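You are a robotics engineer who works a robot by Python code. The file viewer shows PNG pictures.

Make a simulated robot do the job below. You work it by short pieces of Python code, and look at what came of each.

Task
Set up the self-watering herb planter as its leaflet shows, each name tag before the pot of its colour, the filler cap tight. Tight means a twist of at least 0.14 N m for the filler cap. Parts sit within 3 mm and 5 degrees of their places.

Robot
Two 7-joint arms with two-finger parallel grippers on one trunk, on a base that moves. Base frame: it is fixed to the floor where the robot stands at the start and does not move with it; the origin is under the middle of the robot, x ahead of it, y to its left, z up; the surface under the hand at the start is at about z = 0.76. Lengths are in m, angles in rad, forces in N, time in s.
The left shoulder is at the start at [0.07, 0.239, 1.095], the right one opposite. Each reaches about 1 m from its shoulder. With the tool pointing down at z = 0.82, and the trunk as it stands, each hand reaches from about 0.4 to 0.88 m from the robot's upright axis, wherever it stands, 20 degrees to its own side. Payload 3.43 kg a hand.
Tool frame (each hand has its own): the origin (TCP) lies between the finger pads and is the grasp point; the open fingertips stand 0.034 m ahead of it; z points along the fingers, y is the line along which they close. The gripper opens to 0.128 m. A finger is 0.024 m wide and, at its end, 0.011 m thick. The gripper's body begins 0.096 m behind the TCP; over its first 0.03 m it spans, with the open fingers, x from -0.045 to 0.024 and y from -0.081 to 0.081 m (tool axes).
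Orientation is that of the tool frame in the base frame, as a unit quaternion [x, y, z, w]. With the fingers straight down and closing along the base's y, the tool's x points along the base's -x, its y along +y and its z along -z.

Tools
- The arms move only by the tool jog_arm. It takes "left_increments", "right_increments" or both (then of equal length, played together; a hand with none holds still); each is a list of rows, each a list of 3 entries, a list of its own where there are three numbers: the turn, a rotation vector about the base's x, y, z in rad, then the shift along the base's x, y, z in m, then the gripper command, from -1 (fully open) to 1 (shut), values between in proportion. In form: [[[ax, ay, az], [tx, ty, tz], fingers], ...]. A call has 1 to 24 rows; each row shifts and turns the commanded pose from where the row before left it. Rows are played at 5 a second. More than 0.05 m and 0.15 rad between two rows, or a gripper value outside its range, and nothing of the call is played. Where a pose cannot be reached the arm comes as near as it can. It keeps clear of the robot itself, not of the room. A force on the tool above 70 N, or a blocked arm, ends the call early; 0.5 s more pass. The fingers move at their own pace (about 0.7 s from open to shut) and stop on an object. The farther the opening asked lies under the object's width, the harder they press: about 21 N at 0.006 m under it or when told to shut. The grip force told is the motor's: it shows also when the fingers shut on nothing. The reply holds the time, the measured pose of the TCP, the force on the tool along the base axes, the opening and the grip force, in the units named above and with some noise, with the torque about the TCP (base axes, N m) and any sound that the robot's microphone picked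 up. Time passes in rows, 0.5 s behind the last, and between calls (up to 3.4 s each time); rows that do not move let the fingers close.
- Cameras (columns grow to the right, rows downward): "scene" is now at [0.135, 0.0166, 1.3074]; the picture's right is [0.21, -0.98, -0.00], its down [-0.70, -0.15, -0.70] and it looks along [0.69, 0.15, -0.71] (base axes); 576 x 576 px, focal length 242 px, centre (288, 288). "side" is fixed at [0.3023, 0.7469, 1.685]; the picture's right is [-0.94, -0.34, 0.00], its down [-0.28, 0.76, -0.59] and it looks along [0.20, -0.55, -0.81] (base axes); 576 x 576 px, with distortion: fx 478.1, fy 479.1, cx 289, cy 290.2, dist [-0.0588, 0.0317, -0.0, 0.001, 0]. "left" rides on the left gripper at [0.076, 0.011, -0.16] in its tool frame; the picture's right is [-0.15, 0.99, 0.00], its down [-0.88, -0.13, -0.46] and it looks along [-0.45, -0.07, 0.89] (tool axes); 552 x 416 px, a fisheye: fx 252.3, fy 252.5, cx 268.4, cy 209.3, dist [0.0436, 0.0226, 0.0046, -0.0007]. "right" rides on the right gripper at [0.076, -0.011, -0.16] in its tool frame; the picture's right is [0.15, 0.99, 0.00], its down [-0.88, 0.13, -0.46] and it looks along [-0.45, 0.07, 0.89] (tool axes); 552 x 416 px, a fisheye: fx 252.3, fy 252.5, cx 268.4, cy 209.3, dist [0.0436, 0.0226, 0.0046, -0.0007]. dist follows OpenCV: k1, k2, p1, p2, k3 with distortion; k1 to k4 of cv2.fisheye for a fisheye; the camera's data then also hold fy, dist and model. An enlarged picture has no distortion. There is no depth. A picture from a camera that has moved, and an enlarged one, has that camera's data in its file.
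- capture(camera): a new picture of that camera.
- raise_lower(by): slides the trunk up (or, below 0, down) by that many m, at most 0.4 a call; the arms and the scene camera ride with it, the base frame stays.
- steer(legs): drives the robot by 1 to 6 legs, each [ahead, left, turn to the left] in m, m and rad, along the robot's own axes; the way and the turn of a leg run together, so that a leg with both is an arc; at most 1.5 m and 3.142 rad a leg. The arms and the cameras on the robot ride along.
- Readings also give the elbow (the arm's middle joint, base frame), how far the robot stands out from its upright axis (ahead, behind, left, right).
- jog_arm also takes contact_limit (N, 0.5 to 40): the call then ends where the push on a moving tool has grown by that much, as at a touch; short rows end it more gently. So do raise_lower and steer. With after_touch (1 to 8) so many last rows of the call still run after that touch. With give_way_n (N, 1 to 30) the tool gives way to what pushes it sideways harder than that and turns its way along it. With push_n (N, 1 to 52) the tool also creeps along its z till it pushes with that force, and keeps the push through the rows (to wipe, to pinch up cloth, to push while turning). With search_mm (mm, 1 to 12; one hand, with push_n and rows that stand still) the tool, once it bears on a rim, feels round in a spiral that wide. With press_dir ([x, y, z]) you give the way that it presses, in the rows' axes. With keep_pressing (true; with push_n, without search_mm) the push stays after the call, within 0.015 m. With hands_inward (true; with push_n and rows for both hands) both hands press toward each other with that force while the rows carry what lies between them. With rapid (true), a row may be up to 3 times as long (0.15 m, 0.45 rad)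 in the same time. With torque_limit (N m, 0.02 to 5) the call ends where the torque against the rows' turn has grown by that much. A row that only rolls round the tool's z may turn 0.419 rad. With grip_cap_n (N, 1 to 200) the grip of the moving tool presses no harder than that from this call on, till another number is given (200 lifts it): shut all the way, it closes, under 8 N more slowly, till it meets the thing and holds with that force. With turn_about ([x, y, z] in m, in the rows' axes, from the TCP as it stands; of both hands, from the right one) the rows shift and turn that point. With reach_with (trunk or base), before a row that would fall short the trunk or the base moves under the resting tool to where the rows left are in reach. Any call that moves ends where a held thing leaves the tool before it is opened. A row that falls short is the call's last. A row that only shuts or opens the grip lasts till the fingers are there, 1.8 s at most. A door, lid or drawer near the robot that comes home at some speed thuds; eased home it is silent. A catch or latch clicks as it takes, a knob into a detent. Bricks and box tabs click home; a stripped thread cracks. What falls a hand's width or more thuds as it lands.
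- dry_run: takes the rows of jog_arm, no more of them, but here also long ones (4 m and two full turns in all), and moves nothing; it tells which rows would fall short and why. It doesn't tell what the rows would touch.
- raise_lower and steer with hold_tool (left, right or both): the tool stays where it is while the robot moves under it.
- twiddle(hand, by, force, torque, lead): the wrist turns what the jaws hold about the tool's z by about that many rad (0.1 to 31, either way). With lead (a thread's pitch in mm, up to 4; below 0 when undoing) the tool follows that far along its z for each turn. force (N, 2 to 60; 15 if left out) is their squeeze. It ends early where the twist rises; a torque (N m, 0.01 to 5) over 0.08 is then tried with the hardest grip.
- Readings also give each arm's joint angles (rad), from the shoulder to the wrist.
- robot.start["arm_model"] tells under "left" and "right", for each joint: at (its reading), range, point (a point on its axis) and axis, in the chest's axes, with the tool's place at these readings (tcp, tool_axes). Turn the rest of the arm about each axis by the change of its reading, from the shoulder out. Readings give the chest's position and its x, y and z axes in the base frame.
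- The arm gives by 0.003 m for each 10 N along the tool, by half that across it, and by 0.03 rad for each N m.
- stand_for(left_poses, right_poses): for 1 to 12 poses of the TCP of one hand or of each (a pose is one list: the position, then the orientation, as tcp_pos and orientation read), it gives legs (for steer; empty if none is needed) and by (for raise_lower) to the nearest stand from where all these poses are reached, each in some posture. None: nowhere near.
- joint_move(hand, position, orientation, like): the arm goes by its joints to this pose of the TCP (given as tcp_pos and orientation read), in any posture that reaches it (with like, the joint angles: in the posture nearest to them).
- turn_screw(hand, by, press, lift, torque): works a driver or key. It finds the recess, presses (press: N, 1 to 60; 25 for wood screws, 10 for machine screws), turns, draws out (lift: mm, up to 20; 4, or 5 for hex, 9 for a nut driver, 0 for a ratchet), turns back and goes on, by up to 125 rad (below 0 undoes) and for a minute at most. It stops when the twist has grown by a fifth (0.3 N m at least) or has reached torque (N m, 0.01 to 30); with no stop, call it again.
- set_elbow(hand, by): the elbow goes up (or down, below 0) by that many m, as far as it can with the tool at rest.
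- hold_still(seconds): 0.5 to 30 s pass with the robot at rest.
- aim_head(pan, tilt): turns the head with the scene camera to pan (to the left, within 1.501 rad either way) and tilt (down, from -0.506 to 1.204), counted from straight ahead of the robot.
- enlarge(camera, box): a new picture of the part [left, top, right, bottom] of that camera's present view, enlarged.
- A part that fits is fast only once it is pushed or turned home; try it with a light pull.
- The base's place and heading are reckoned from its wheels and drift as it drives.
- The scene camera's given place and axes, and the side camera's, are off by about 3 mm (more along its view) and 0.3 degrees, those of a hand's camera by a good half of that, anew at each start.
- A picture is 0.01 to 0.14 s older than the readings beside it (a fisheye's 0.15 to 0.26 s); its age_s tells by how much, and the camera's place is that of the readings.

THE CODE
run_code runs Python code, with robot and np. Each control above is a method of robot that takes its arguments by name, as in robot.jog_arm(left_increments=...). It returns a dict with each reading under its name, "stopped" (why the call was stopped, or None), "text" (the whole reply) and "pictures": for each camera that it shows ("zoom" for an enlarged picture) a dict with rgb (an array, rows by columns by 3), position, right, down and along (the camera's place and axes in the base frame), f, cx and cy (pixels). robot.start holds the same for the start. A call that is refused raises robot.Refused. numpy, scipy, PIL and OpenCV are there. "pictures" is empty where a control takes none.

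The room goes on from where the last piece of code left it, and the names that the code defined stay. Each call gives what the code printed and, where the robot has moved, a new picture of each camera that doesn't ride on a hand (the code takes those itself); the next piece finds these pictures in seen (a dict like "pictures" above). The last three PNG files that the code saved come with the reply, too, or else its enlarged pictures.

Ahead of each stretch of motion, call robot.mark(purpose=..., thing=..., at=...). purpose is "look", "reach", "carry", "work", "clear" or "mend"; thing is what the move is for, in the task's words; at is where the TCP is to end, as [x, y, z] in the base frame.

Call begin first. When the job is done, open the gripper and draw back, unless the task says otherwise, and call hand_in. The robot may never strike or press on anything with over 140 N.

Request:
begin()

```text
The code runs in /workdir/runs/start0.
clock: 0.0
left_tcp_pos: [0.5655, 0.2067, 1.1169]
left_orientation: [-0.002, 1.0, 0.0, -0.001]
left_force: [0.2, -0.1, 0.5]
left_wrist_torque: [-0.02, 0.0, 0.01]
left_gripper_width: 0.1281
left_finger_force: 0.0
left_joint angles: [1.847, 0.642, -1.248, 1.705, -1.262, 2.011, -1.97]
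left_elbow: [0.4125, 0.4703, 1.2005]
right_tcp_pos: [0.4756, -0.2155, 1.0582]
right_orientation: [0.0, 1.0, 0.0, 0.0]
right_force: [-1.0, -0.2, 0.1]
right_wrist_torque: [0.01, -0.03, 0.03]
right_gripper_width: 0.1283
right_finger_force: 0.0
right_joint angles: [1.669, 0.744, -1.079, 2.084, -1.211, 2.009, -1.702]
right_elbow: [0.4023, -0.5102, 1.1447]
trunk travel left (down, up): [-0.575, 0.365]
robot x, y, heading: [0.0003, -0.0021, -0.0]
stands out: [0.619, 0.299, 0.552, 0.59]
chest position: [0.004, 0.0008, 1.0949]
chest axes: [[1.0, 0.0, -0.0041], [0.0, 1.0, 0.0001], [0.0041, -0.0001, 1.0]]
head pan, tilt: [0.208, 0.785]
at 0 s; pictures: scene, side
```

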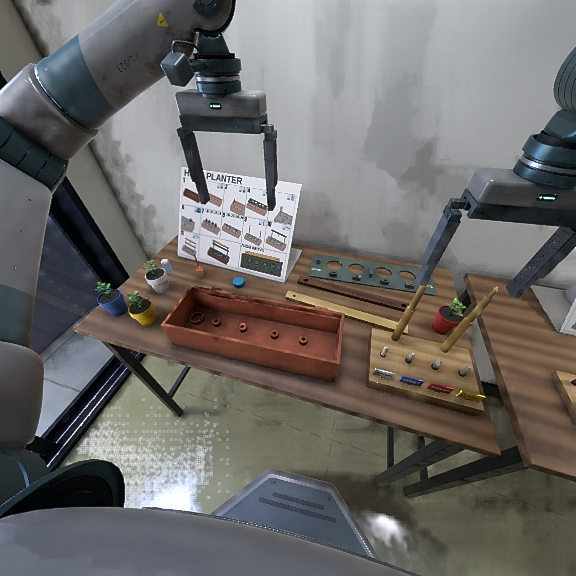

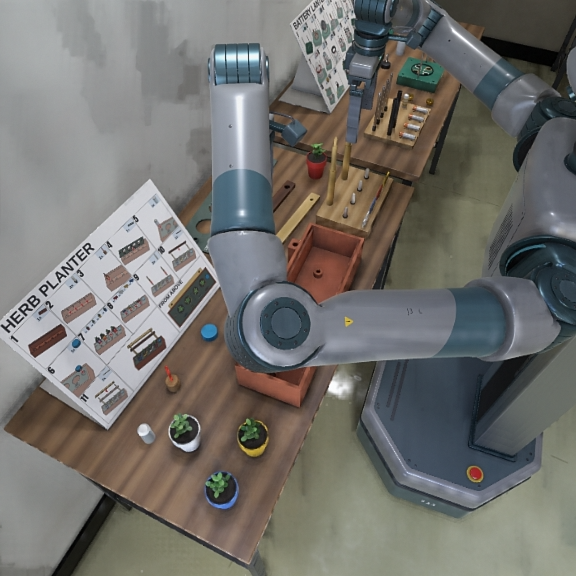

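```python
import PIL.Image as I
print(robot.start.keys())
def save(r,name,cam='zoom'):
    p=r['pictures'][cam]; I.fromarray(p['rgb']).save(name); return p
z=robot.enlarge(camera='side',box=[0,180,240,420]); print(z['text']); p=save(z,'a.png'); print({k:v for k,v in p.items() if k!='rgb'}, p['rgb'].shape)
z=robot.enlarge(camera='scene',box=[175,160,305,290]); save(z,'b.png')
```

```text
dict_keys(['stopped', 'text', 'clock', 'left_tcp_pos', 'left_orientation', 'left_force', 'left_wrist_torque', 'left_gripper_width', 'left_finger_force', 'left_joint angles', 'left_elbow', 'right_tcp_pos', 'right_orientation', 'right_force', 'right_wrist_torque', 'right_gripper_width', 'right_finger_force', 'right_joint angles', 'right_elbow', 'trunk travel left (down, up)', 'robot x, y, heading', 'stands out', 'chest position', 'chest axes', 'head pan, tilt', 'pictures', 'arm_model'])
2.34 times; it has an f, cx and cy of its own
{'position': array([0.3023, 0.7469, 1.685 ]), 'right': array([-0.9394, -0.3428,  0.    ]), 'down': array([-0.2768,  0.7585, -0.5899]), 'along': array([ 0.2023, -0.5542, -0.8075]), 'f': 1116.9, 'cx': 690.5, 'cy': 264.5, 'age_s': 0.052} (576, 576, 3)
at 0 s; pictures: a.png, b.png
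```

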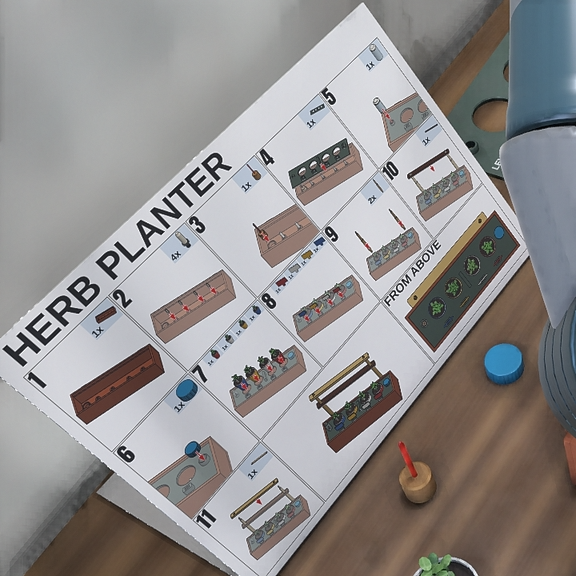

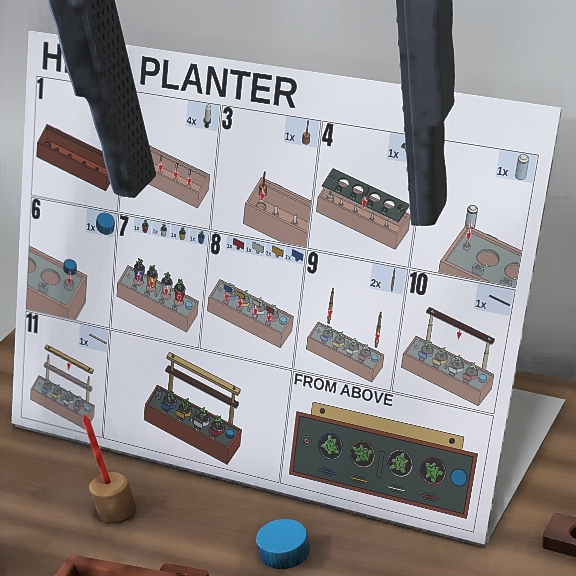

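```python
import cv2, pickle
def proj(p,X):
    X=np.asarray(X,float); d=X-p['position']
    x=d@p['right']; y=d@p['down']; zz=d@p['along']
    xn=x/zz; yn=y/zz
    if 'dist' in p and p['dist'] is not None:
        D=p['dist']
        if 'fish' in str(p.get('model','')):
            r=np.sqrt(xn**2+yn**2)+1e-12; th=np.arctan2(np.sqrt(x*x+y*y),zz)
            rr=np.sqrt(x*x+y*y)+1e-12
            thd=th*(1+D[0]*th**2+D[1]*th**4+D[2]*th**6+D[3]*th**8)
            xn=thd*x/rr; yn=thd*y/rr
        else:
            r2=xn**2+yn**2; k=1+D[0]*r2+D[1]*r2**2+D[4]*r2**3
            xn,yn=xn*k+2*D[2]*xn*yn+D[3]*(r2+2*xn**2), yn*k+D[2]*(r2+2*yn**2)+2*D[3]*xn*yn
    return np.stack([p['cx']+p['f']*xn, p['cy']+p.get('fy',p['f'])*yn],-1)
def ray(p,uv):
    uv=np.asarray(uv,float)
    xn=(uv[0]-p['cx'])/p['f']; yn=(uv[1]-p['cy'])/p.get('fy',p['f'])
    if 'dist' in p and p['dist'] is not None:
        K=np.eye(3); D=np.array(p['dist'],float)
        pt=np.array([[[xn,yn]]])
        if 'fish' in str(p.get('model','')):
            xn,yn=cv2.fisheye.undistortPoints(pt,K,D[:4].reshape(4,1))[0,0]
        else:
            xn,yn=cv2.undistortPoints(pt,K,D)[0,0]
    d=p['right']*xn+p['down']*yn+p['along']
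    return d/np.linalg.norm(d)
def onz(p,uv,z):
    d=ray(p,uv); t=(z-p['position'][2])/d[2]; return p['position']+t*d
def tri(*obs):
    A=np.zeros((3,3)); b=np.zeros(3)
    for p,uv in obs:
        d=ray(p,uv); M=np.eye(3)-np.outer(d,d); A+=M; b+=M@p['position']
    X=np.linalg.solve(A,b)
    res=[np.linalg.norm((np.eye(3)-np.outer(ray(p,uv),ray(p,uv)))@(X-p['position'])) for p,uv in obs]
    return X,np.round(res,4)
np.set_printoptions(precision=4,suppress=True)
def zoom(cam,box,name=None):
    z=robot.enlarge(camera=cam,box=[float(b) for b in box]); p=z['pictures']['zoom']
    if name: I.fromarray(p['rgb']).save(name)
    return p
S0=robot.start['pictures']
for c in S0: print(c,{k:v for k,v in S0[c].items() if k!='rgb'})
ps=zoom('side',[0,180,240,420]); pc=zoom('scene',[175,160,305,290])
# leaflet corners
TR,_r=tri((ps,(363,3)),(pc,(561,107))); print(TR,_r)
BR,_r=tri((ps,(530,256)),(pc,(486,542))); print(BR,_r)
TL=None
print(robot.start['arm_model'])
```

```text
scene {'position': array([0.135 , 0.0166, 1.3074]), 'right': array([ 0.2055, -0.9787, -0.001 ]), 'down': array([-0.6951, -0.1453, -0.7041]), 'along': array([ 0.6889,  0.1454, -0.7101]), 'f': 241.7, 'cx': 288.0, 'cy': 288.0, 'age_s': 0.047}
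right {'position': array([ 0.4004, -0.2246,  1.2165]), 'right': array([-0.1453,  0.9894, -0.0001]), 'down': array([0.881 , 0.1295, 0.4551]), 'along': array([ 0.4503,  0.066 , -0.8904]), 'f': 252.3, 'cx': 268.4, 'cy': 209.3, 'fy': 252.5, 'dist': array([ 0.0436,  0.0226,  0.0046, -0.0007]), 'model': 'fisheye', 'age_s': 0.205}
left {'position': array([0.49  , 0.2175, 1.2761]), 'right': array([0.1448, 0.9895, 0.0007]), 'down': array([ 0.8824, -0.1294,  0.4524]), 'along': array([ 0.4477, -0.0649, -0.8918]), 'f': 252.3, 'cx': 268.4, 'cy': 209.3, 'fy': 252.5, 'dist': array([ 0.0436,  0.0226,  0.0046, -0.0007]), 'model': 'fisheye', 'age_s': 0.209}
side {'position': array([0.3023, 0.7469, 1.685 ]), 'right': array([-0.9394, -0.3428,  0.    ]), 'down': array([-0.2768,  0.7585, -0.5899]), 'along': array([ 0.2023, -0.5542, -0.8075]), 'f': 478.1, 'cx': 289.0, 'cy': 290.2, 'fy': 479.1, 'dist': array([-0.0588,  0.0317, -0.    ,  0.001 ,  0.    ]), 'model': 'radial', 'age_s': 0.052}
[0.8383 0.1233 1.0219] [0.0015 0.0015]
[0.7007 0.1484 0.7464] [0.0019 0.0019]
{'left': {'at': [1.84586, 0.64158, -1.24739, 1.70606, -1.26222, 2.01027, -1.97065], 'range': [[-1.15192, 2.96706], [-0.40143, 2.56563], [-2.56563, 2.56563], [0.03491, 2.51327], [-2.86234, 2.86234], [-2.00713, 2.00713], [-3.00197, 3.00197]], 'point': [[0.0655, 0.1634, 0.0006], [0.0655, 0.2396, 0.0006], [0.1644, 0.3165, 0.029], [0.4103, 0.4712, 0.1102], [0.475, 0.3974, 0.1655], [0.5551, 0.2067, 0.2634], [0.5555, 0.2067, 0.2084]], 'axis': [[0.0, -1.0, 0.0001], [-0.2755, 0.0001, 0.9613], [-0.7701, -0.5985, -0.2207], [0.444, -0.2546, -0.8591], [-0.35, 0.8333, -0.4279], [0.9207, 0.3902, 0.0068], [-0.0073, -0.0002, 1.0]], 'slides': [False, False, False, False, False, False, False], 'tcp': [0.5568, 0.2067, 0.0274], 'tool_axes': [[-1.0, -0.001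, -0.0073], [-0.001, 1.0, 0.0002], [0.0073, 0.0002, -1.0]]}, 'right': {'at': [1.66819, 0.74403, -1.07896, 2.0848, -1.21073, 2.00922, -1.70205], 'range': [[-1.15192, 2.96706], [-0.40143, 2.56563], [-2.56563, 2.56563], [0.03491, 2.51327], [-2.86234, 2.86234], [-2.00713, 2.00713], [-3.00197, 3.00197]], 'point': [[0.0655, -0.1632, 0.0007], [0.0655, -0.2393, 0.0007], [0.1595, -0.3264, 0.0102], [0.3968, -0.5083, 0.0499], [0.4389, -0.4205, 0.1063], [0.4654, -0.215, 0.2036], [0.4658, -0.215, 0.1486]], 'axis': [[0.0, -1.0, 0.0001], [0.1013, -0.0001, -0.9949], [0.7319, -0.6773, 0.0746], [-0.4075, -0.3473, 0.8446], [0.1157, 0.8977, 0.4251], [-0.9913, 0.1312, -0.0072], [0.0072, -0.0003, -1.0]], 'slides': [False, False, False, False, False, False, False], 'tcp': [0.4671, -0.215, -0.0324], 'tool_axes': [[-1.0, 0.0003, -0.0072], [0.0003, 1.0, -0.0003], [0.0072, -0.0003, -1.0]]}}
at 0 s; pictures: 004_zoom.png, 005_zoom.png
```

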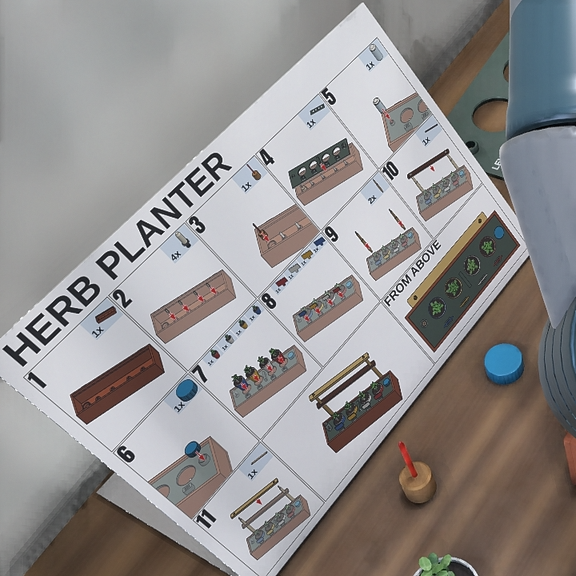

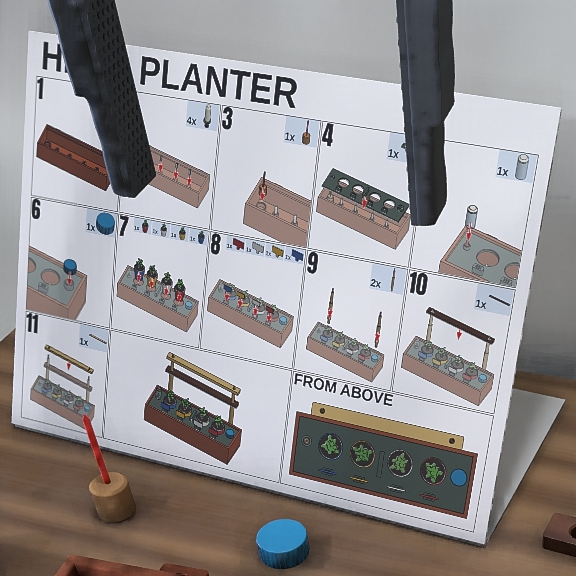

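```python
TL=onz(pc,(29,31),TR[2]); BL=onz(pc,(11,424),BR[2]); print(TL,BL, np.linalg.norm(TL-TR),np.linalg.norm(TL-BL))
W,H=2000,1500
u,v=np.meshgrid(np.linspace(0,1,W),np.linspace(0,1,H))
P=TL+(TR-TL)*u[...,None]+(BL-TL)*v[...,None]+ (BR-BL-TR+TL)*(u*v)[...,None]
def mosaic(cam,P,step=80,size=96):
    base=robot.capture(camera=cam)['pictures'][cam]
    uv=proj(base,P); out=np.zeros(P.shape[:2]+(3,),np.uint8)
    x0,y0=np.floor(uv.reshape(-1,2).min(0)); x1,y1=uv.reshape(-1,2).max(0)
    Hh,Ww=base['rgb'].shape[:2]
    for x in np.arange(max(x0,0),min(x1,Ww),step):
        for y in np.arange(max(y0,0),min(y1,Hh),step):
            m=(uv[...,0]>=x)&(uv[...,0]<x+step)&(uv[...,1]>=y)&(uv[...,1]<y+step)
            if not m.any(): continue
            l=min(max(x-8,0),Ww-size); t=min(max(y-8,0),Hh-size)
            p=zoom(cam,[l,t,l+size,t+size])
            q=proj(p,P).astype(np.float32)
            im=cv2.remap(p['rgb'],q[...,0]-.5,q[...,1]-.5,cv2.INTER_CUBIC)
            out[m]=im[m]
    return out
L1=mosaic('side',P)
I.fromarray(L1[200:680,0:1300]).save('a.png')
I.fromarray(L1[600:1100,0:1300]).save('b.png')
I.fromarray(L1[200:1100,1150:]).save('c.png')
I.fromarray(L1).save('/tmp/L1.png')
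```

```text
[0.8917 0.5358 1.0219] [0.7618 0.5747 0.7464] 0.41591177662111223 0.30699904903448305
at 0 s; pictures: b.png, c.png, L1.png
```

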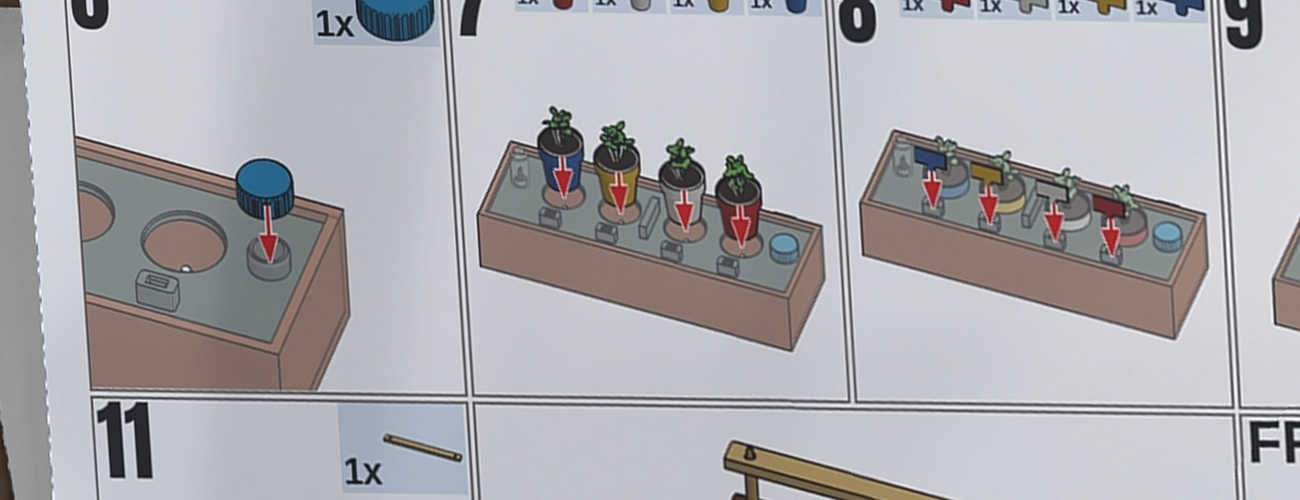

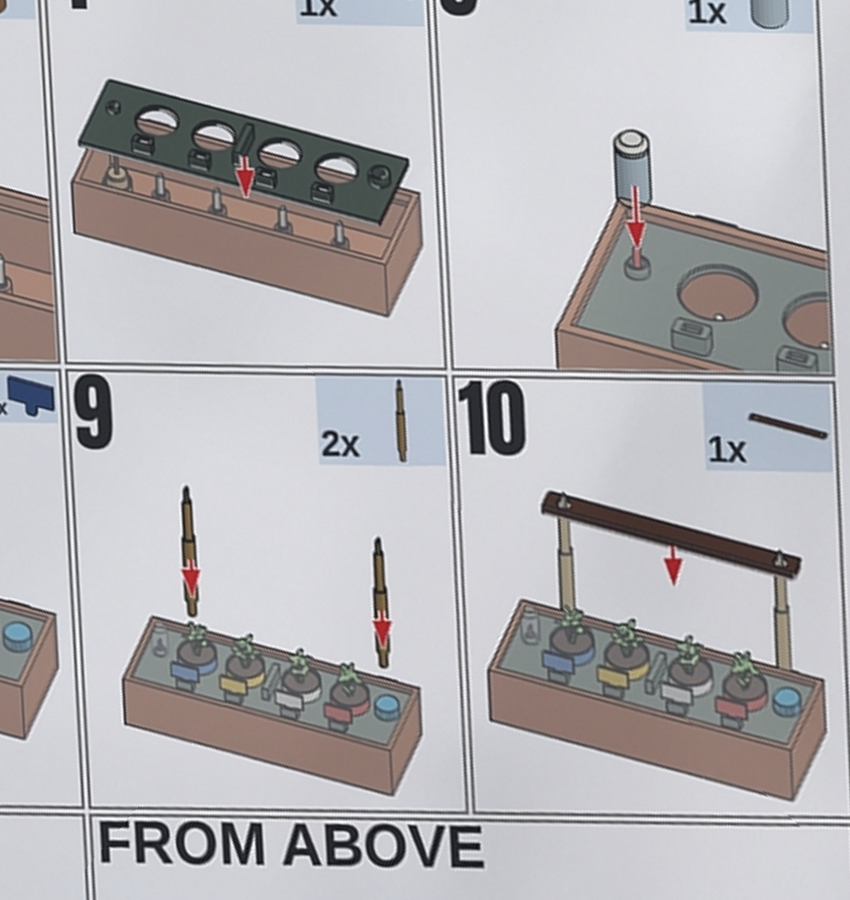

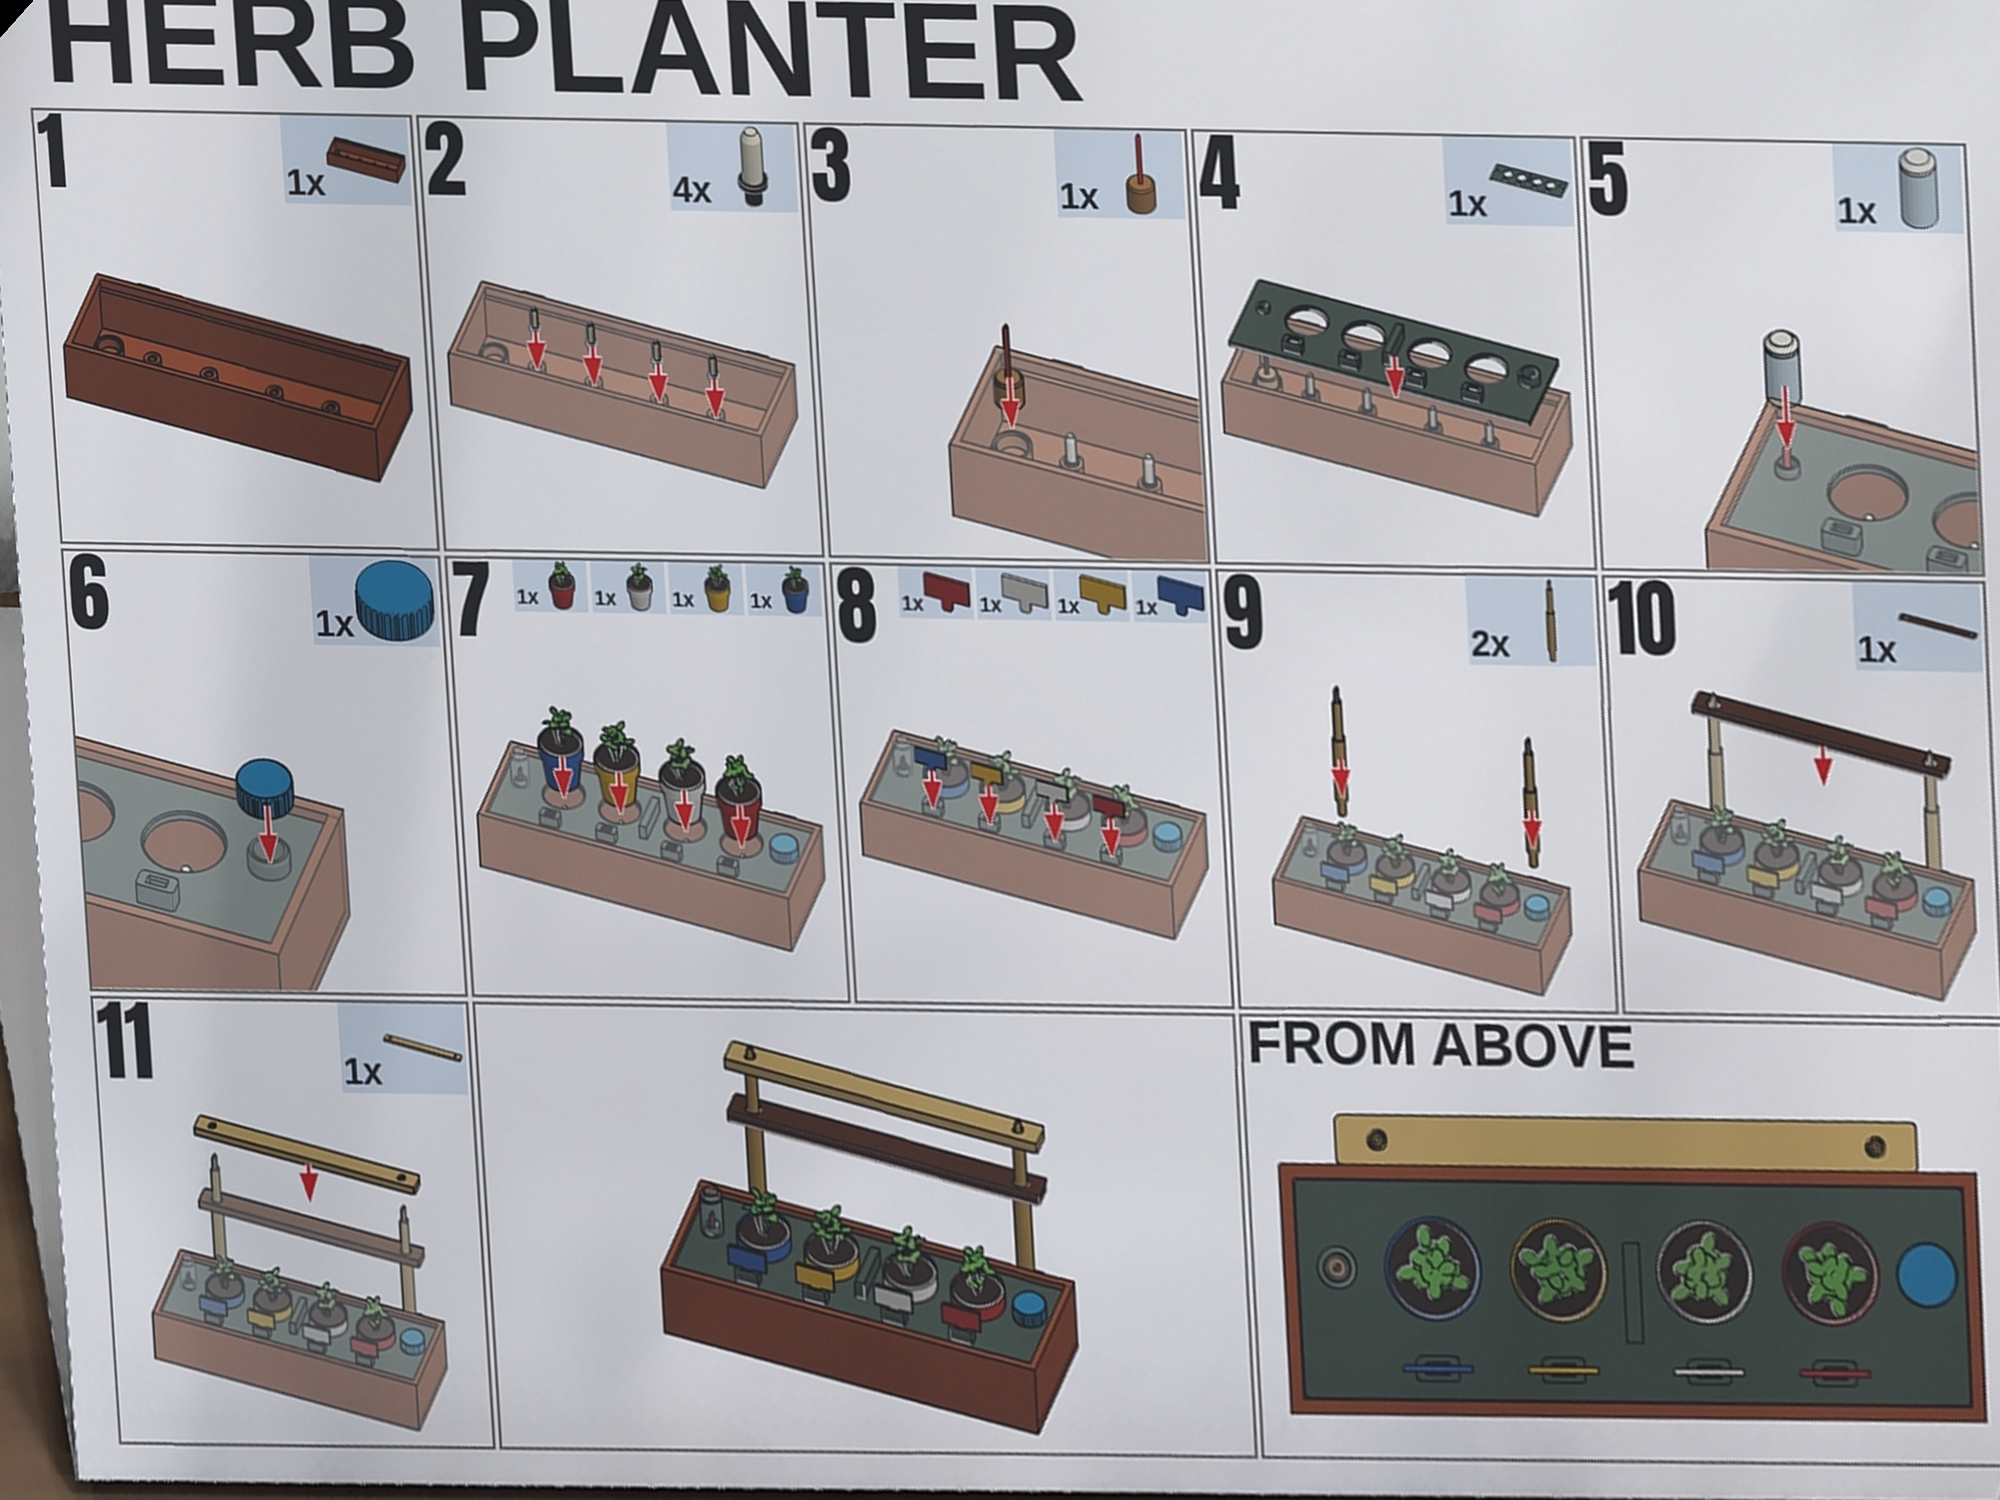

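```python
c1=zoom('scene',[155,260,355,400+60],'a.png')
c2=zoom('scene',[355,275,505,425],'b.png')
c3=zoom('scene',[280,220,450,390],'c.png')
```

```text
at 0 s; pictures: a.png, b.png, c.png
```

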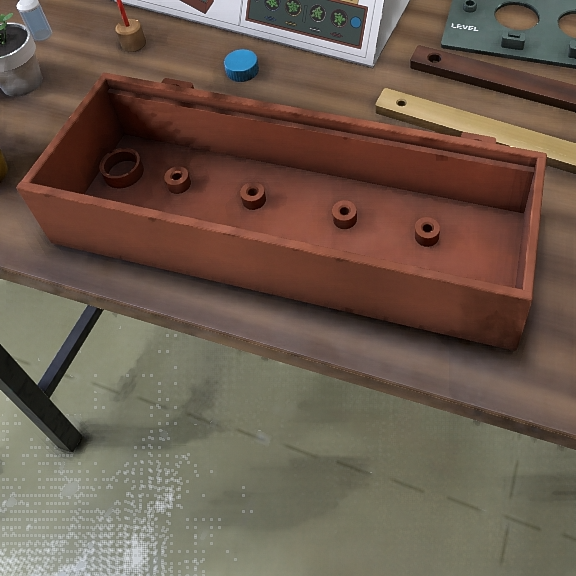

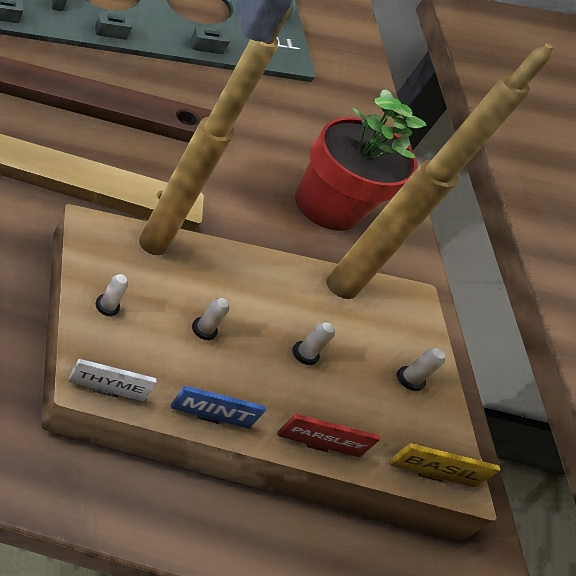

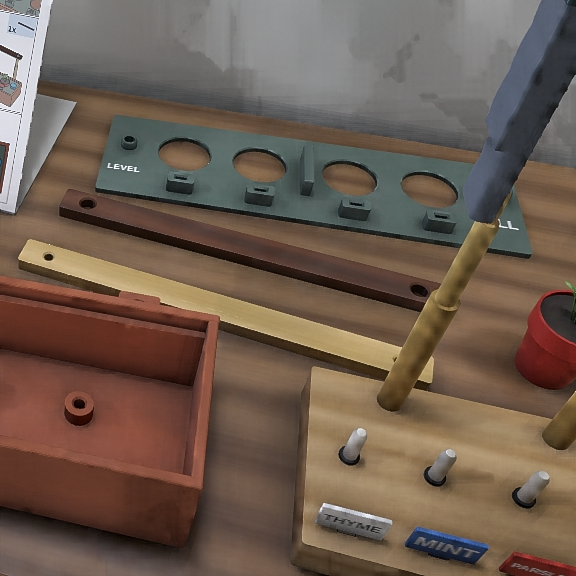

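```python
l0=robot.capture(camera='left')['pictures']['left']; r0=robot.capture(camera='right')['pictures']['right']
I.fromarray(l0['rgb']).resize((1104,832),I.LANCZOS).save('a.png'); I.fromarray(r0['rgb']).resize((1104,832),I.LANCZOS).save('b.png')
s1=zoom('side',[270,125,410,265],'c.png')
```

```text
at 0 s; pictures: a.png, b.png, c.png
```

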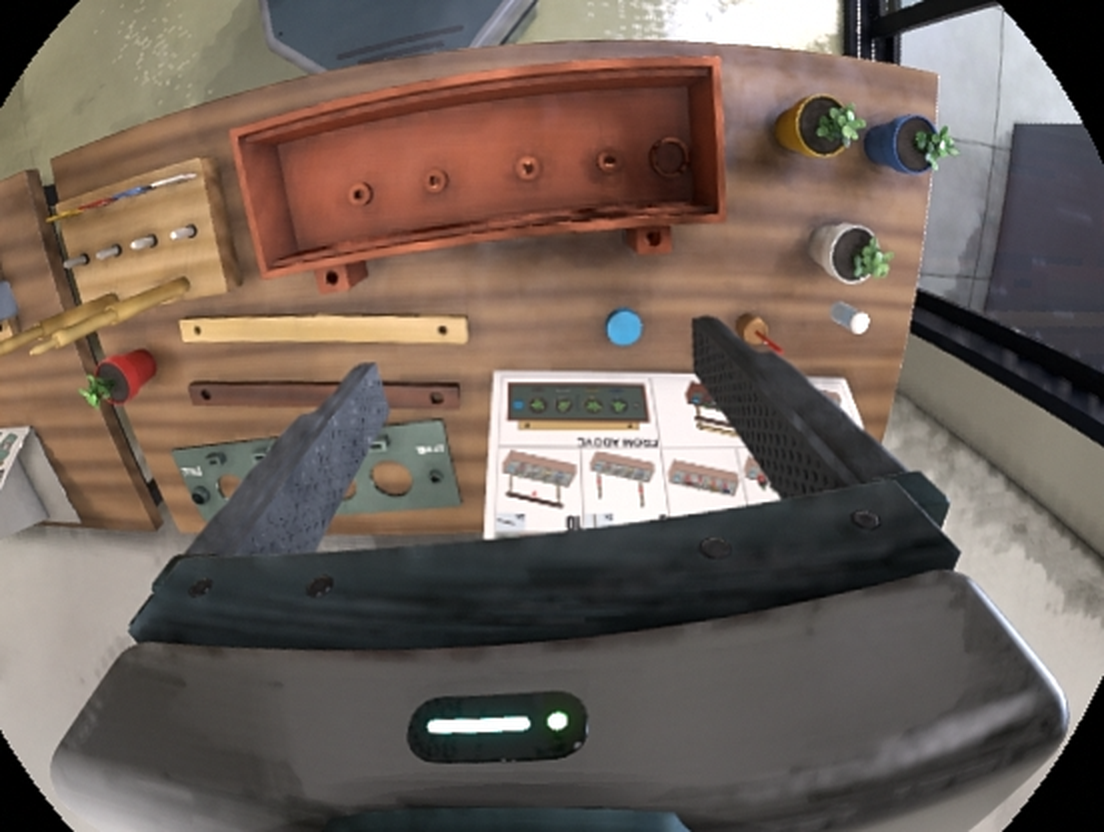

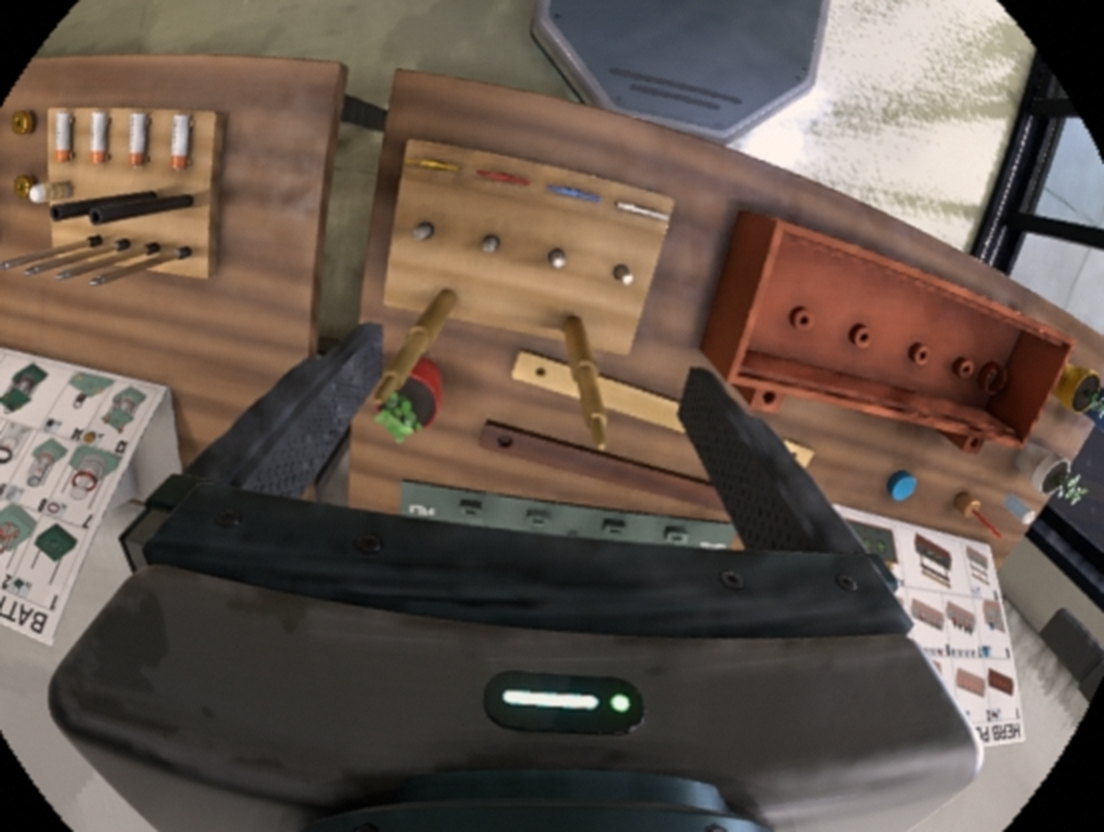

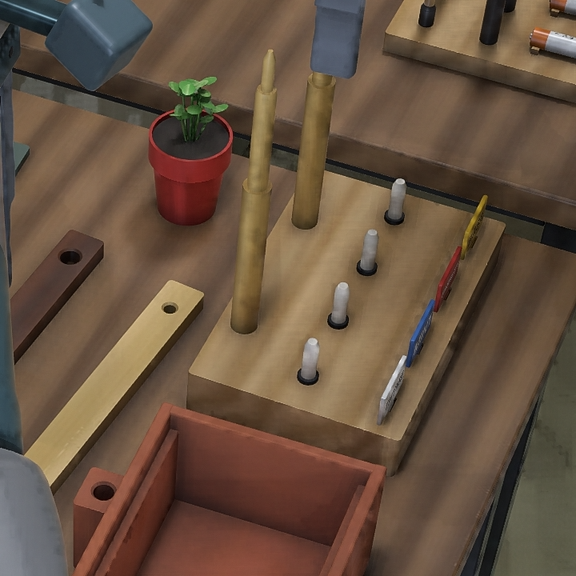

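```python
from PIL import ImageDraw
def cap(cam): return robot.capture(camera=cam)['pictures'][cam]
def zat(cam,X,size=None,base=None):
    b=base if base is not None else cap(cam)
    Hh,Ww=b['rgb'].shape[:2]
    uv=proj(b,X)
    if size is None: size=96 if cam in('scene','side') else 80
    sx=size; sy=size if Hh==Ww else size*Hh/Ww
    l=min(max(uv[0]-sx/2,0),Ww-sx); t=min(max(uv[1]-sy/2,0),Hh-sy)
    return zoom(cam,[l,t,l+sx,t+sy])
def show(p,name,pts=(),scale=1,lines=(),grid=0,crop=None):
    im=I.fromarray(p['rgb'])
    if scale!=1: im=im.resize((int(im.width*scale),int(im.height*scale)),I.BICUBIC)
    d=ImageDraw.Draw(im)
    if grid:
        for x in range(0,int(im.width/scale),grid):
            d.line([(x*scale,0),(x*scale,6)],fill=(255,255,0)); d.text((x*scale+2,6),str(x),fill=(255,255,0))
        for y in range(0,int(im.height/scale),grid):
            d.line([(0,y*scale),(6,y*scale)],fill=(255,255,0)); d.text((8,y*scale),str(y),fill=(255,255,0))
    for X in pts:
        u,v=proj(p,X)*scale
        d.line([(u-4,v),(u+4,v)],fill=(0,255,0)); d.line([(u,v-4),(u,v+4)],fill=(0,255,0))
    for Ls in lines:
        uv=proj(p,np.array(Ls))*scale
        d.line([tuple(q) for q in uv],fill=(0,255,255))
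    if crop: im=im.crop([c*scale for c in crop])
    if name: im.save(name)
    return im
def circ(c,r,n=48):
    t=np.linspace(0,2*np.pi,n+1); return np.asarray(c)+r*np.stack([np.cos(t),np.sin(t),0*t],1)
print(tri((c2,(119,279)),(s1,(312,342))),tri((c2,(437,353)),(s1,(400,182))))
print(tri((c2,(548,47)),(S0['right'],(190,202))))
zr1=zoom('right',[190,60,350,180],'a.png'); print({k:v for k,v in zr1.items() if k!='rgb'},zr1['rgb'].shape)
zl1=zoom('left',[105,20,255,160],'b.png')
zl2=zoom('left',[230,15,380,150],'c.png'); print({k:v for k,v in zl2.items() if k!='rgb'},zl2['rgb'].shape)
```

```text
(array([ 0.4697, -0.1438,  0.8176]), array([0.0019, 0.0019])) (array([ 0.4575, -0.3156,  0.8157]), array([0.0007, 0.0007]))
(array([ 0.511 , -0.2859,  1.0019]), array([0.0014, 0.0014]))
{'position': array([ 0.4004, -0.2246,  1.2165]), 'right': array([-0.1453,  0.9894, -0.0001]), 'down': array([0.881 , 0.1295, 0.4551]), 'along': array([ 0.4503,  0.066 , -0.8904]), 'f': 759.2, 'cx': 269.8, 'cy': 577.6, 'age_s': 0.205} (552, 552, 3)
{'position': array([0.49  , 0.2175, 1.2761]), 'right': array([0.1448, 0.9895, 0.0007]), 'down': array([ 0.8824, -0.1294,  0.4524]), 'along': array([ 0.4477, -0.0649, -0.8918]), 'f': 735.0, 'cx': 135.3, 'cy': 726.5, 'age_s': 0.209} (552, 552, 3)
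at 0 s; pictures: a.png, b.png, c.png
```

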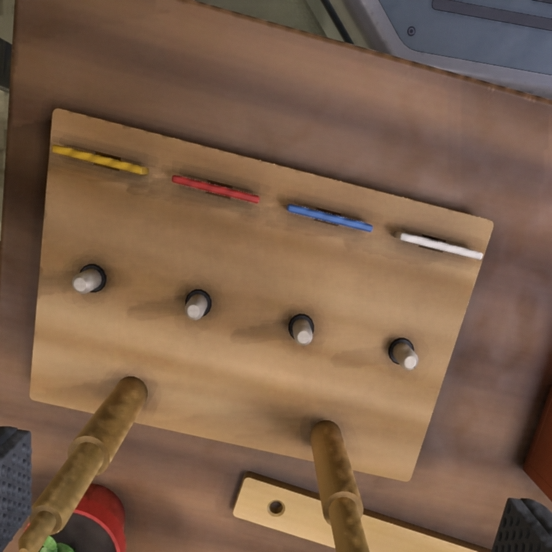

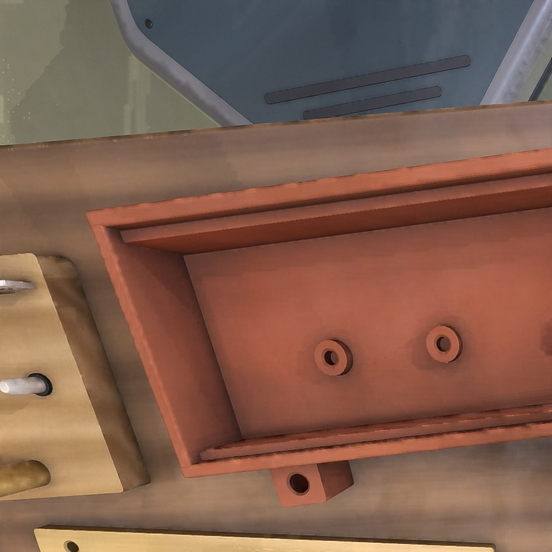

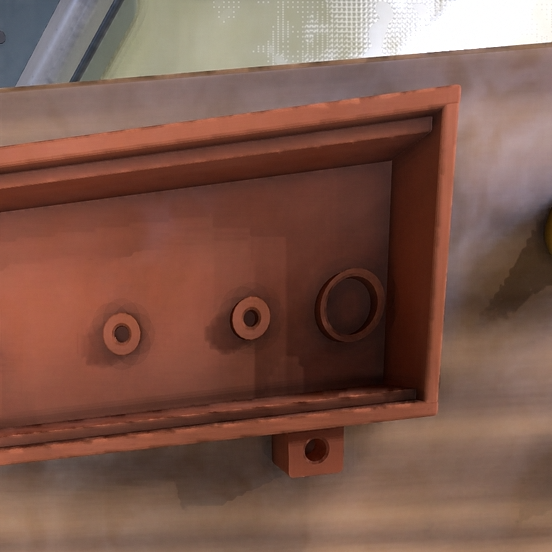

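```python
c4=zoom('scene',[155,265,255,365],'a.png'); c5=zoom('scene',[255,285,355,385],'b.png')
zr2=zoom('right',[345,95,545,245],'c.png')
```

```text
at 0 s; pictures: a.png, b.png, c.png
```

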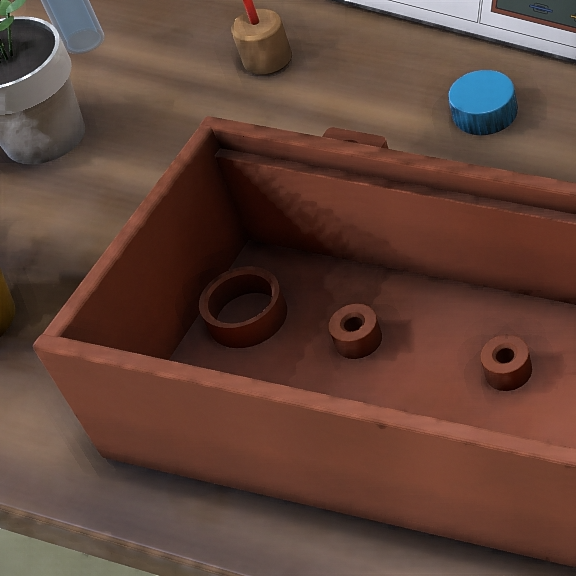

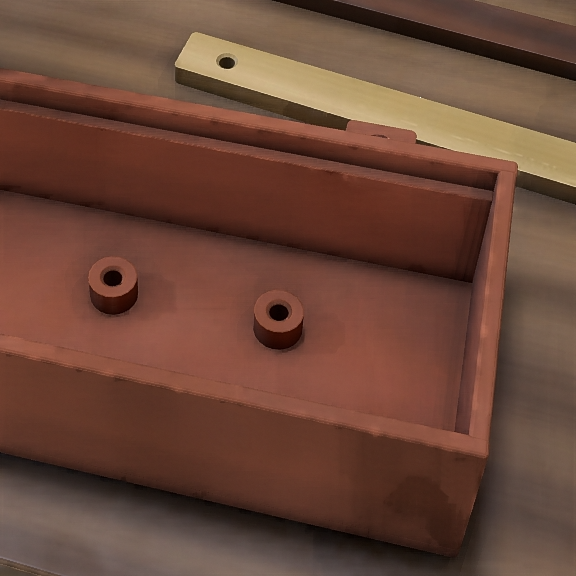

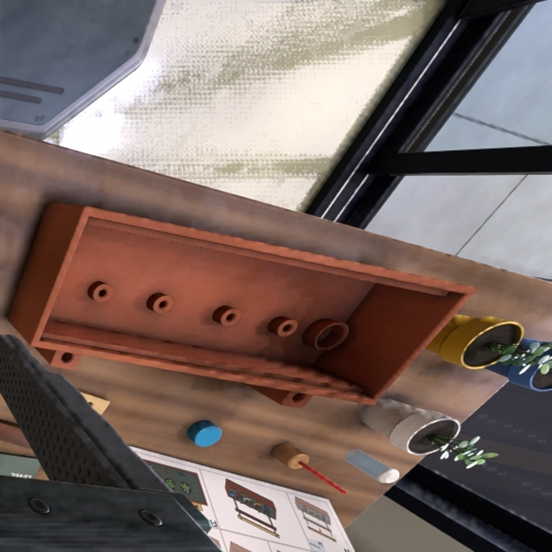

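```python
c6=zoom('scene',[360,315,490,425+20],'a.png'); s2=zoom('side',[275,205,375,305],'b.png'); s3=zoom('side',[130,315,330,515],'c.png')
```

```text
at 0 s; pictures: a.png, b.png, c.png
```

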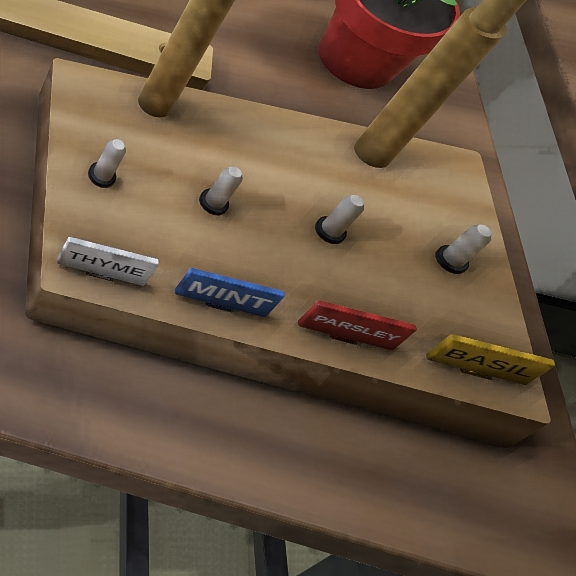

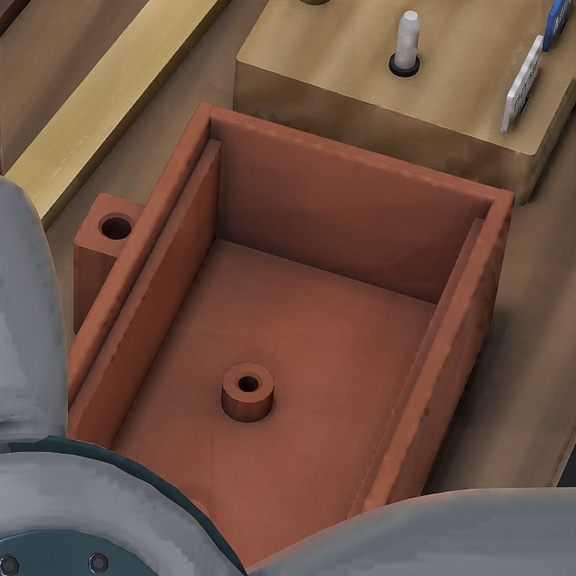

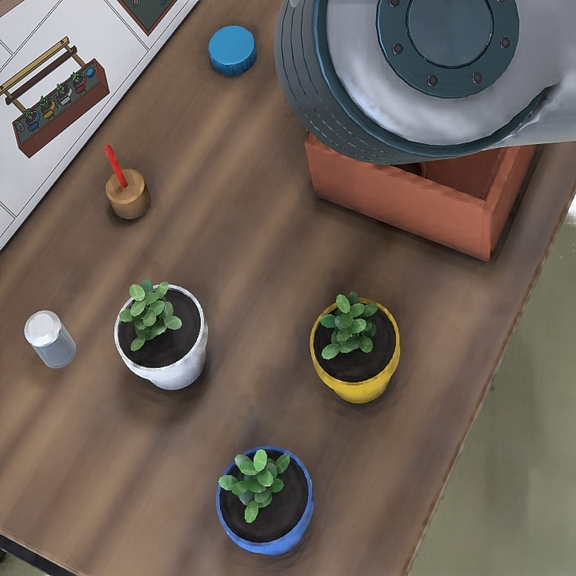

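```python
from scipy.optimize import least_squares
from scipy.spatial.transform import Rotation as Rot
OBS=[]
def ob(p,cam,**kw):
    for k,v in kw.items(): OBS.append((k,cam,p,np.array(v,float)))
ob(c4,'scene',k1=(353,322),k2=(505,354),ring=(239,295),FL=(33,346),BL=(209,116),cap=(482,94))
ob(c5,'scene',k3=(112,275),k4=(278,310),FR=(488,457),BR=(518,163))
ob(c6,'scene',w1=(117,144),w2=(235,172),w3=(357,201),w4=(483,231))
ob(zl1,'left',k4=(331,358),k3=(442,345),pR=(298,483),FR=(86,212),BR=(185,477),lhR=(72,547))
ob(zl2,'left',k2=(121,334),k1=(251,318),ring=(352,304),pL=(317,449),FL=(461,85),BL=(438,415))
ob(zr2,'right',k4=(102,293),k3=(163,303),k2=(230,316),k1=(287,327),ring=(331,336),pR=(66,357),pL=(300,398),FR=(86,207),FL=(476,288),cap=(208,436))
ob(zr1,'right',w1=(411,363),w2=(304,337),w3=(195,311),w4=(81,285),lhR=(276,508))
ob(s1,'side',w1=(311,342),w2=(342,286),w3=(372,233),w4=(400,182),lhR=(170,308))
ob(s2,'side',k4=(248,382),w1=(410,15),pR=(116,226),FR=(514,193),BR=(200,101))
ob(s3,'side',cap=(232,45))
CAMS=['scene','side','left','right']
OFF={c:np.zeros(6) for c in CAMS}
def corr(p,cam,off=None):
    o=OFF[cam] if off is None else off
    R=np.stack([p['right'],p['down'],p['along']],1)
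    q=dict(p); q['position']=p['position']+R@o[:3]; R2=R@Rot.from_rotvec(o[3:]).as_matrix()
    q['right'],q['down'],q['along']=R2.T; return q
def BA(OBS,known={},verbose=True):
    names=sorted(set(o[0] for o in OBS))
    X0=[]
    for n in names:
        os_=[(corr(p,c),uv) for k,c,p,uv in OBS if k==n]
        X0.append(known[n][0] if n in known else tri(*os_)[0])
    x0=np.concatenate([np.concatenate([OFF[c] for c in CAMS]),np.ravel(X0)])
    def res(x):
        r=[]
        for i,c in enumerate(CAMS):
            s=1 if i<2 else .55
            r+=list(x[6*i:6*i+6]/(s*np.array([.002,.002,.004,.0035,.0035,.0035])))
        Xs=x[24:].reshape(-1,3)
        for k,c,p,uv in OBS:
            i=CAMS.index(c); r+=list((proj(corr(p,c,x[6*i:6*i+6]),Xs[names.index(k)])-uv)/1.0)
        for n,(X,s) in known.items():
            if n in names: r+=list((Xs[names.index(n)]-X)/s)
        return np.array(r)
    s=least_squares(res,x0,loss='soft_l1',x_scale=0.001)
    for i,c in enumerate(CAMS): OFF[c]=s.x[6*i:6*i+6]
    PT=dict(zip(names,s.x[24:].reshape(-1,3)))
    if verbose:
        print('rms',np.sqrt(np.mean(s.fun[24:]**2)), 'max',np.abs(s.fun[24:]).max())
        for c in CAMS: print(c,OFF[c])
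        for n in names: print(n,PT[n])
    return PT
PT=BA(OBS)
```

```text
rms 0.4537707340645048 max 1.696457106479329
scene [ 0.0008  0.0001  0.0011  0.003   0.0006 -0.0005]
side [ 0.0015  0.     -0.      0.0009  0.0041 -0.0039]
left [ 0.0003  0.0012  0.0047 -0.0012 -0.     -0.001 ]
right [ 0.0003 -0.0006 -0.0032  0.0009  0.001   0.0018]
BL [0.5468 0.3752 0.8406]
BR [ 0.5306 -0.0434  0.8437]
FL [0.4072 0.3797 0.8418]
FR [ 0.3924 -0.0384  0.844 ]
cap [0.6526 0.2858 0.7748]
k1 [0.4849 0.2869 0.7828]
k2 [0.4821 0.2109 0.7829]
k3 [0.4793 0.1236 0.7842]
k4 [0.4764 0.0481 0.7841]
lhR [ 0.5737 -0.1943  0.773 ]
pL [0.5576 0.3142 0.8214]
pR [0.5473 0.0144 0.8187]
ring [0.4866 0.3445 0.7858]
w1 [ 0.4651 -0.1417  0.8263]
w2 [ 0.4606 -0.1977  0.8261]
w3 [ 0.4558 -0.253   0.8267]
w4 [ 0.4517 -0.3086  0.8266]
at 0 s; pictures: none, as the robot has not moved
```

```python
ST=robot.start
def pose(hand,st=None):
    st=st or ST
    return np.array(st[hand+'_tcp_pos'],float),Rot.from_quat(st[hand+'_orientation']).as_matrix()
def tips(hand,st=None):
    st=st or ST
    t,R=pose(hand,st); w=st[hand+'_gripper_width']/2; out=[]
    for s in(-1,1):
        out.append([t+R@np.array(q) for q in [(-.012,s*w,.034),(.012,s*w,.034),(.012,s*(w+.011),.034),(-.012,s*(w+.011),.034),(-.012,s*w,.034)]])
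    return out
def sheet(ims,name,cols=2):
    w=max(i.width for i in ims); h=max(i.height for i in ims); rows=(len(ims)+cols-1)//cols
    S=I.new('RGB',(w*cols,h*rows))
    for n,i in enumerate(ims): S.paste(i,((n%cols)*w,(n//cols)*h))
    S.save(name)
FT={}
for hand,nm in(('left','a.png'),('right','b.png')):
    ims=[]
    for cam in('scene',hand):
        for j in(0,1):
            p=zat(cam,np.mean(tips(hand)[j][:4],0),60); FT[hand,cam,j]=p
            ims.append(show(corr(p,cam),None,lines=tips(hand),grid=50))
    sheet(ims,nm)
p=zat('side',np.mean(tips('right')[1][:4],0),60);FT['right','side',1]=p; show(corr(p,'side'),'c.png',lines=tips('right'),grid=50)
```

```text
at 0 s; pictures: a.png, b.png, c.png
```

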